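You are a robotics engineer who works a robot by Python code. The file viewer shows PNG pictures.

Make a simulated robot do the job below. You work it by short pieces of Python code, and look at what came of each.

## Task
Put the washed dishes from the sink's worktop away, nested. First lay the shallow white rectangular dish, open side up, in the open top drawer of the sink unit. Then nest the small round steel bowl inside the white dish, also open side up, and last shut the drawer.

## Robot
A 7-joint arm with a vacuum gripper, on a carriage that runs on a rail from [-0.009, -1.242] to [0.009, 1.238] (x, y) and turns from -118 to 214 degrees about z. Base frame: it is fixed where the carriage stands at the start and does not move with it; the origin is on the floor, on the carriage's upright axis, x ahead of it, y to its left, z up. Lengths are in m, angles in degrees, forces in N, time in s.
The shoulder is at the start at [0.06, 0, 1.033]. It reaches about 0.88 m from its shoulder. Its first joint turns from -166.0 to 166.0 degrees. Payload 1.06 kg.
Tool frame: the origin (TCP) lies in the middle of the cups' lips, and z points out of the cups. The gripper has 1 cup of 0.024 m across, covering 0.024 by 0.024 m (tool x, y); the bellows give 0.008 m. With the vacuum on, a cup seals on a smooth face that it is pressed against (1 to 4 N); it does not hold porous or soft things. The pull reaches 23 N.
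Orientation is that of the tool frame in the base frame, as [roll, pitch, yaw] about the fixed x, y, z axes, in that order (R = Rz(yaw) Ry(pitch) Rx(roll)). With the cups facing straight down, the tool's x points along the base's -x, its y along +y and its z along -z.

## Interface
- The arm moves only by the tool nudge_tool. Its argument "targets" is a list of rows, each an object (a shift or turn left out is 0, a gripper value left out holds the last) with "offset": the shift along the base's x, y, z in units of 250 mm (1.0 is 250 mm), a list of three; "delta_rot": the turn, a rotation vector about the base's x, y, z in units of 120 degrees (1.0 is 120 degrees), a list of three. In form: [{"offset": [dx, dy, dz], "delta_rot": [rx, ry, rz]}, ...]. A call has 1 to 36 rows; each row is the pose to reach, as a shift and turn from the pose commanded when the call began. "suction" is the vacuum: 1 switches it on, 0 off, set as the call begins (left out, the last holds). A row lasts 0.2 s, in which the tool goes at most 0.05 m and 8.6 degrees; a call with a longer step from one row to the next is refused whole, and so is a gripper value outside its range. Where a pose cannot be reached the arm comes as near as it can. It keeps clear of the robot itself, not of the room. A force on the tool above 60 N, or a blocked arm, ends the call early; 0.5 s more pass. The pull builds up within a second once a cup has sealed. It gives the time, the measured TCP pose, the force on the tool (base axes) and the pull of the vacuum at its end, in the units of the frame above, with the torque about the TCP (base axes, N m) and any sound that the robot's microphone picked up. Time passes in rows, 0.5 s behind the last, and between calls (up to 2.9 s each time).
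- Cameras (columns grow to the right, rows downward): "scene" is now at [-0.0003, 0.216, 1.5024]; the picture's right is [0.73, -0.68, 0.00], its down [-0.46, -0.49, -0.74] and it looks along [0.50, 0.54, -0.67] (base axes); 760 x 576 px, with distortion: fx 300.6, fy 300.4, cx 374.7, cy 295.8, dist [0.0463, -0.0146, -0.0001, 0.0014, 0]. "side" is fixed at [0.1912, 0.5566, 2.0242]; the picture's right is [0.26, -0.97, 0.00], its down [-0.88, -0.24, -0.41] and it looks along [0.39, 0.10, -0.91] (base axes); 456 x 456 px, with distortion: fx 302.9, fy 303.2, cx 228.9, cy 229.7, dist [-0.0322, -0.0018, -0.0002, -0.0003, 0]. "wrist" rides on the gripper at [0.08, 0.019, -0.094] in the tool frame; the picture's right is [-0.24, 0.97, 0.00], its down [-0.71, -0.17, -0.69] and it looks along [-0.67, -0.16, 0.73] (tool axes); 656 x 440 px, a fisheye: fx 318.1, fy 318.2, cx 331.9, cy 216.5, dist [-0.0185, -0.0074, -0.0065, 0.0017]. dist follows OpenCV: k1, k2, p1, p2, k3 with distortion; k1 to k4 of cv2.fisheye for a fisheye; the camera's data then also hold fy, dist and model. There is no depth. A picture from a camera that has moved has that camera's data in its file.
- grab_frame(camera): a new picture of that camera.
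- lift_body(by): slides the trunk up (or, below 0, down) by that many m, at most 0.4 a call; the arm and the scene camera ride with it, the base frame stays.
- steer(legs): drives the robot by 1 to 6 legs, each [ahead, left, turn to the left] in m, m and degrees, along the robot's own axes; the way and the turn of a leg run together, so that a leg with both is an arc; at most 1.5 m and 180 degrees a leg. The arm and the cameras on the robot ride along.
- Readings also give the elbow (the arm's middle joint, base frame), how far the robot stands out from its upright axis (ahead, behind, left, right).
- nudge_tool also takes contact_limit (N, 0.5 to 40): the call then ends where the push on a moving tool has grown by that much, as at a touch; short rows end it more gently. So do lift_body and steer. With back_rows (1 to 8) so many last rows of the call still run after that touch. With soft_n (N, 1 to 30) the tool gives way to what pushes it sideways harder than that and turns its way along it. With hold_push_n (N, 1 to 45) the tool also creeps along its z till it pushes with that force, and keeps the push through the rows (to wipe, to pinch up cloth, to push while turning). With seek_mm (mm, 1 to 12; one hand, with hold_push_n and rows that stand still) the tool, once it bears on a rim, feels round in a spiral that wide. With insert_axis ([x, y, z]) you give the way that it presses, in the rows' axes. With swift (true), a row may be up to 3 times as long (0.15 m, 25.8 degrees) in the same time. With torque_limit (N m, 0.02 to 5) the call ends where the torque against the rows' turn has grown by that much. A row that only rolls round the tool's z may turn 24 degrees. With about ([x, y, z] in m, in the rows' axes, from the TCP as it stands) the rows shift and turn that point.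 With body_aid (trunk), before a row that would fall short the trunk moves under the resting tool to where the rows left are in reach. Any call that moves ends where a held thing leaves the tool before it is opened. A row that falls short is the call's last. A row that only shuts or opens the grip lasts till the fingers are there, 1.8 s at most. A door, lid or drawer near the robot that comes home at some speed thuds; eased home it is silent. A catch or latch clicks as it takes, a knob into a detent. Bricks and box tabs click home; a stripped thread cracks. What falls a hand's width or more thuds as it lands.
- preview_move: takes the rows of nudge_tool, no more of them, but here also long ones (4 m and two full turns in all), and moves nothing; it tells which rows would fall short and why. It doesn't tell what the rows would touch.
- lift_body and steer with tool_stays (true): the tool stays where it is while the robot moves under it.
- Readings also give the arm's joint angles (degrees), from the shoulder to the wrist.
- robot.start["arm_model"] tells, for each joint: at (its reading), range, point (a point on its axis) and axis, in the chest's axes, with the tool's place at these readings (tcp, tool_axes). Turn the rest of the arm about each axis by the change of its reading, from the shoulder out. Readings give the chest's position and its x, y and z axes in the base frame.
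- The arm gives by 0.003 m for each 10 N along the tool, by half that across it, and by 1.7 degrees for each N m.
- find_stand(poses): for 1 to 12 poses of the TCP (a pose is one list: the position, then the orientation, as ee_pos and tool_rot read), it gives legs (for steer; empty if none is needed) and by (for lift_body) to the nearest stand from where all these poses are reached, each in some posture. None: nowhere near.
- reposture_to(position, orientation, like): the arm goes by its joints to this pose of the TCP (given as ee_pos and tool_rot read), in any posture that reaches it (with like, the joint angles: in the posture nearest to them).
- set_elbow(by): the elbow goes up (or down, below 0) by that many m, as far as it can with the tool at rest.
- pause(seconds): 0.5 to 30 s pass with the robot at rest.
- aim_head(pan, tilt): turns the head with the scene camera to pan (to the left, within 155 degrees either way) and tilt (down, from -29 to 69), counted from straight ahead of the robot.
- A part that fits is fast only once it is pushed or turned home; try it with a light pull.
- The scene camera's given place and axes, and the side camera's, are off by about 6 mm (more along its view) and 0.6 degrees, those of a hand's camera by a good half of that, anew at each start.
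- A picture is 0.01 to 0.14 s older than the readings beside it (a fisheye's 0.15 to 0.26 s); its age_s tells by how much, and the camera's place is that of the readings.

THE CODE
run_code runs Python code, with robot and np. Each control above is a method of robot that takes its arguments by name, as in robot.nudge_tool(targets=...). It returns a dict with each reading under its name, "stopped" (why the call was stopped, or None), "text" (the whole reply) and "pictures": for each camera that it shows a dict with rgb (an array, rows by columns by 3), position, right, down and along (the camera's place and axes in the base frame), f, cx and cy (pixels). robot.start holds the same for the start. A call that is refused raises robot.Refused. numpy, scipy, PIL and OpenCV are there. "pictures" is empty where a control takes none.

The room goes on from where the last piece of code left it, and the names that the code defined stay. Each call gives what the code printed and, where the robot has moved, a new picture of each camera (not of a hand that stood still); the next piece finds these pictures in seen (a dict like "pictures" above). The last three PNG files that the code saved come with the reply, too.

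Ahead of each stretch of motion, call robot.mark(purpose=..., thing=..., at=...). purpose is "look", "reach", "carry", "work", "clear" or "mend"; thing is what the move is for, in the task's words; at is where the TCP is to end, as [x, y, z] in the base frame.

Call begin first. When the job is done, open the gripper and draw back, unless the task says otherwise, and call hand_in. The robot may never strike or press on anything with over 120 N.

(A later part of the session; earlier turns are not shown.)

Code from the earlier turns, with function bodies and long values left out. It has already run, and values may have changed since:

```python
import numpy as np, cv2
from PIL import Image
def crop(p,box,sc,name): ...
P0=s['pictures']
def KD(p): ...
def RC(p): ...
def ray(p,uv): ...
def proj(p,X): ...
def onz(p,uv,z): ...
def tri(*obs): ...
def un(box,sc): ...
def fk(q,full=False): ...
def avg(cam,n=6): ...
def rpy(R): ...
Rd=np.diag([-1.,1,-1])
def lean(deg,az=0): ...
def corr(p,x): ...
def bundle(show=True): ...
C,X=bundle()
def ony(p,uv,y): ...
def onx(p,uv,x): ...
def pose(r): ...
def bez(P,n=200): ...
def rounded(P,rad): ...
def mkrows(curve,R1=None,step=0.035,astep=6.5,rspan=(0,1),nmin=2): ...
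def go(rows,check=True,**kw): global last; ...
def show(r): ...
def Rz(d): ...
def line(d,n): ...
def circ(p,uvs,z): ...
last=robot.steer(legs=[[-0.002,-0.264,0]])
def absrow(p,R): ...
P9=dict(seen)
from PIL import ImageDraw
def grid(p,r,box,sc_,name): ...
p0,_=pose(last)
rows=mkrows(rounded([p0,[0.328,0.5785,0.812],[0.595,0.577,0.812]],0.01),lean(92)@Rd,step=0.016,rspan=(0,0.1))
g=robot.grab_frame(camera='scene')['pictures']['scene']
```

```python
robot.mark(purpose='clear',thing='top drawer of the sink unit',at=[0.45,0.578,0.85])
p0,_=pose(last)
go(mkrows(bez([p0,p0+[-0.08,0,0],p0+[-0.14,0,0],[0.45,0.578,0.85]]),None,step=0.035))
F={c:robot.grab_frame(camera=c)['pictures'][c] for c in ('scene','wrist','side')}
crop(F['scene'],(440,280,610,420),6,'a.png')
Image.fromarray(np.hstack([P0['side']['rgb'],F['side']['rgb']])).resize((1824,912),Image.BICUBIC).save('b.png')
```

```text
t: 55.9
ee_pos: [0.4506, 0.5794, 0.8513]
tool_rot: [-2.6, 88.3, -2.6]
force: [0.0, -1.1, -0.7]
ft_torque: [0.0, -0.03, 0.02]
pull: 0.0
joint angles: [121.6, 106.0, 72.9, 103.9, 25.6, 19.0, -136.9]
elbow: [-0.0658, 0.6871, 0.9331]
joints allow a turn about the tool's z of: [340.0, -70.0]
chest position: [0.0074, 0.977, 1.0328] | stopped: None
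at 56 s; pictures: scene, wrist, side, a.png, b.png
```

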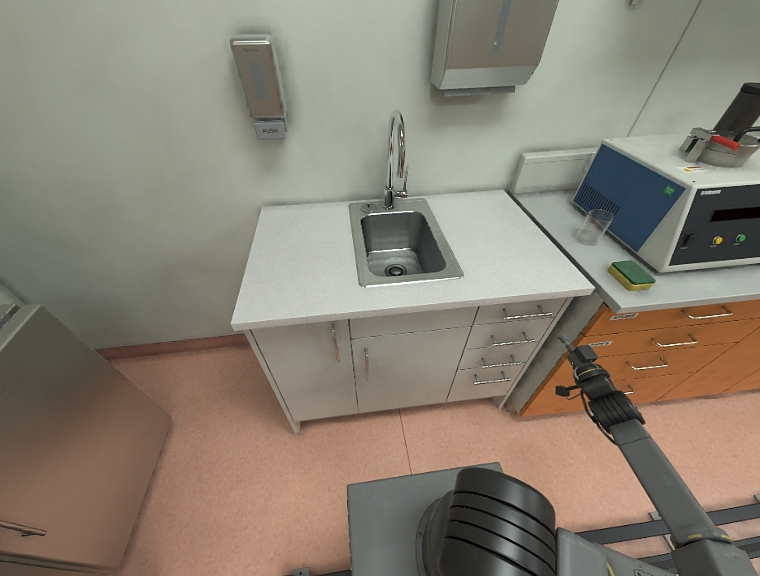

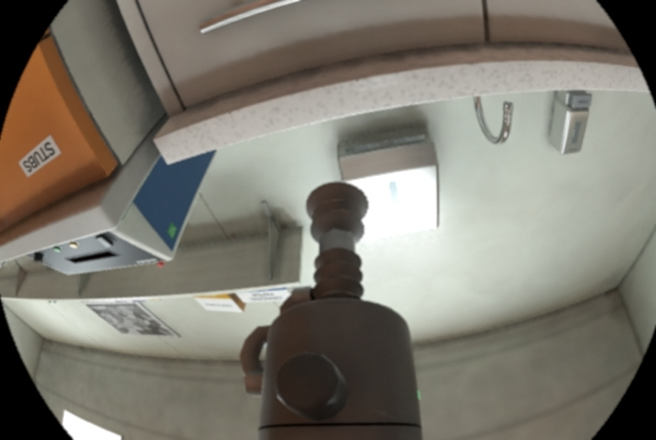

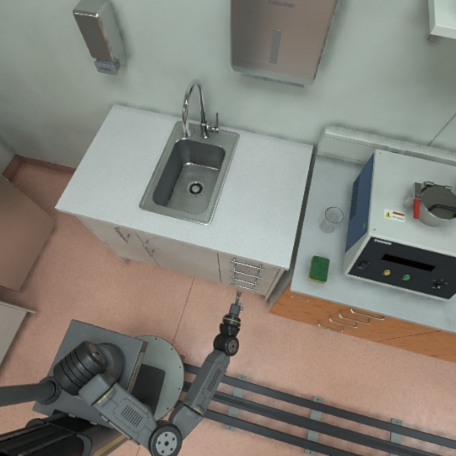

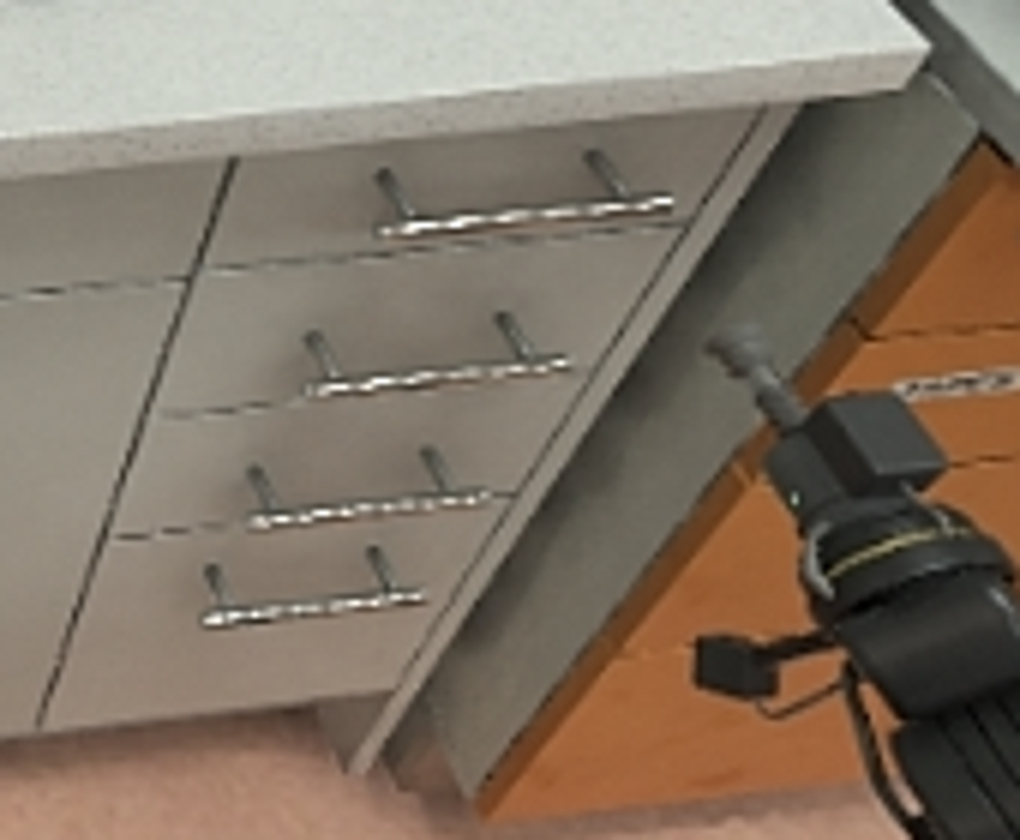

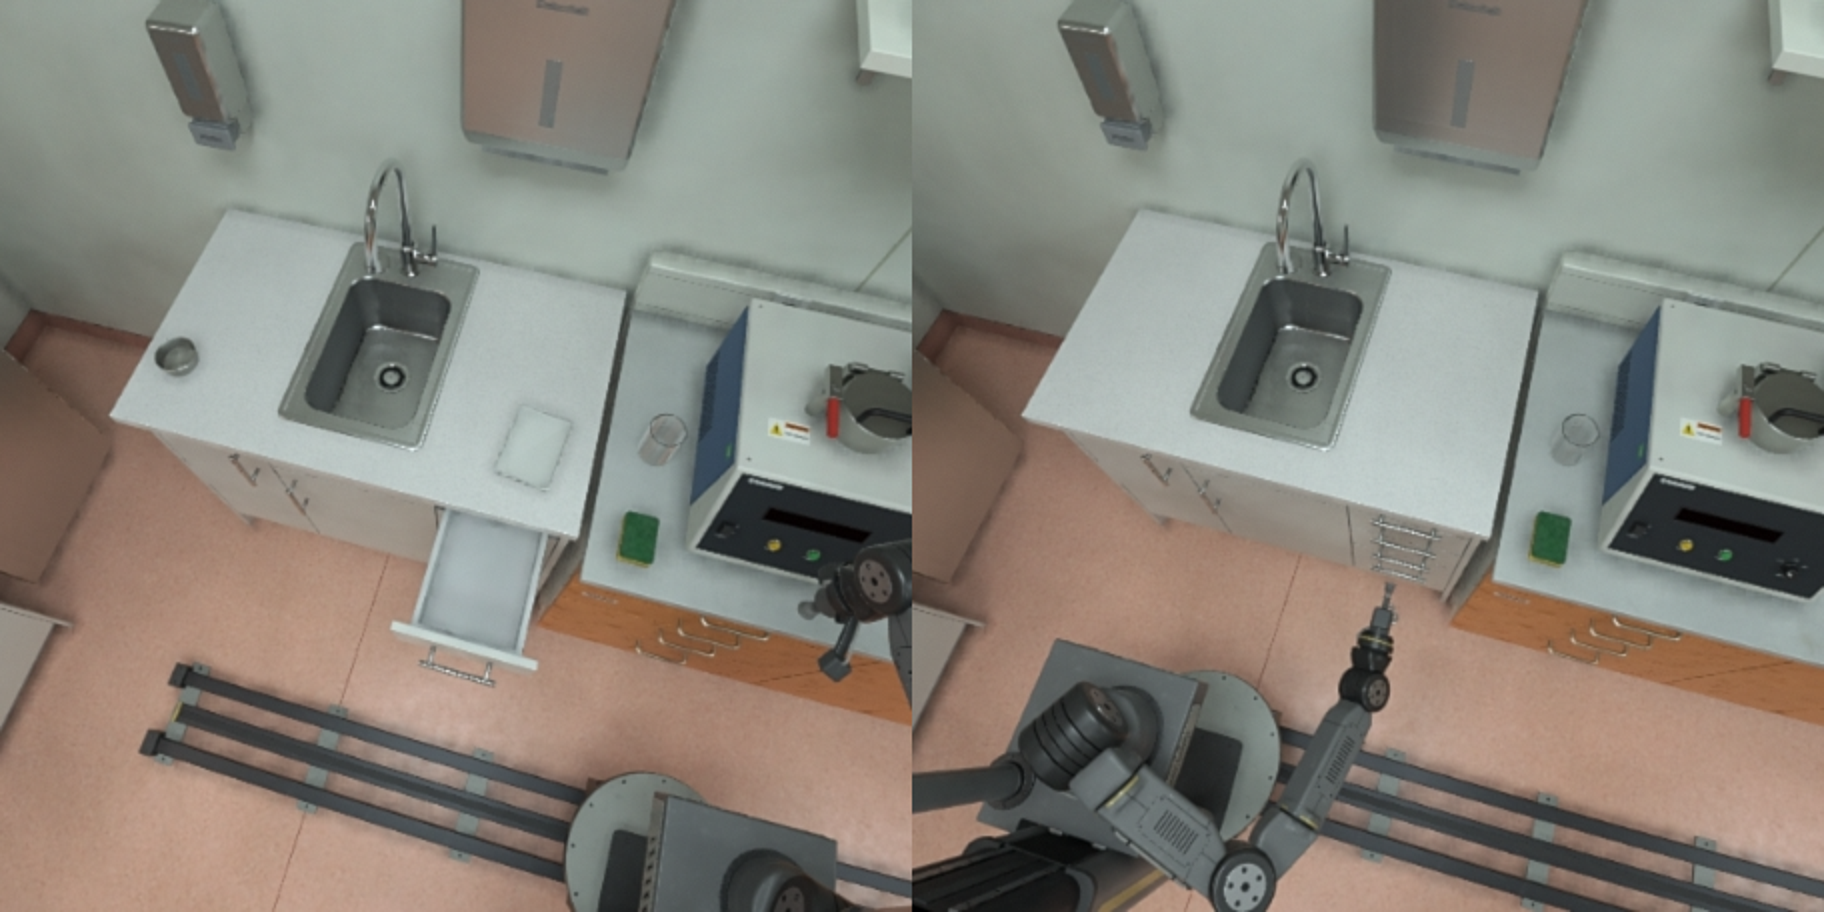

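Request:
hand_in()

```text
Handed in.
```

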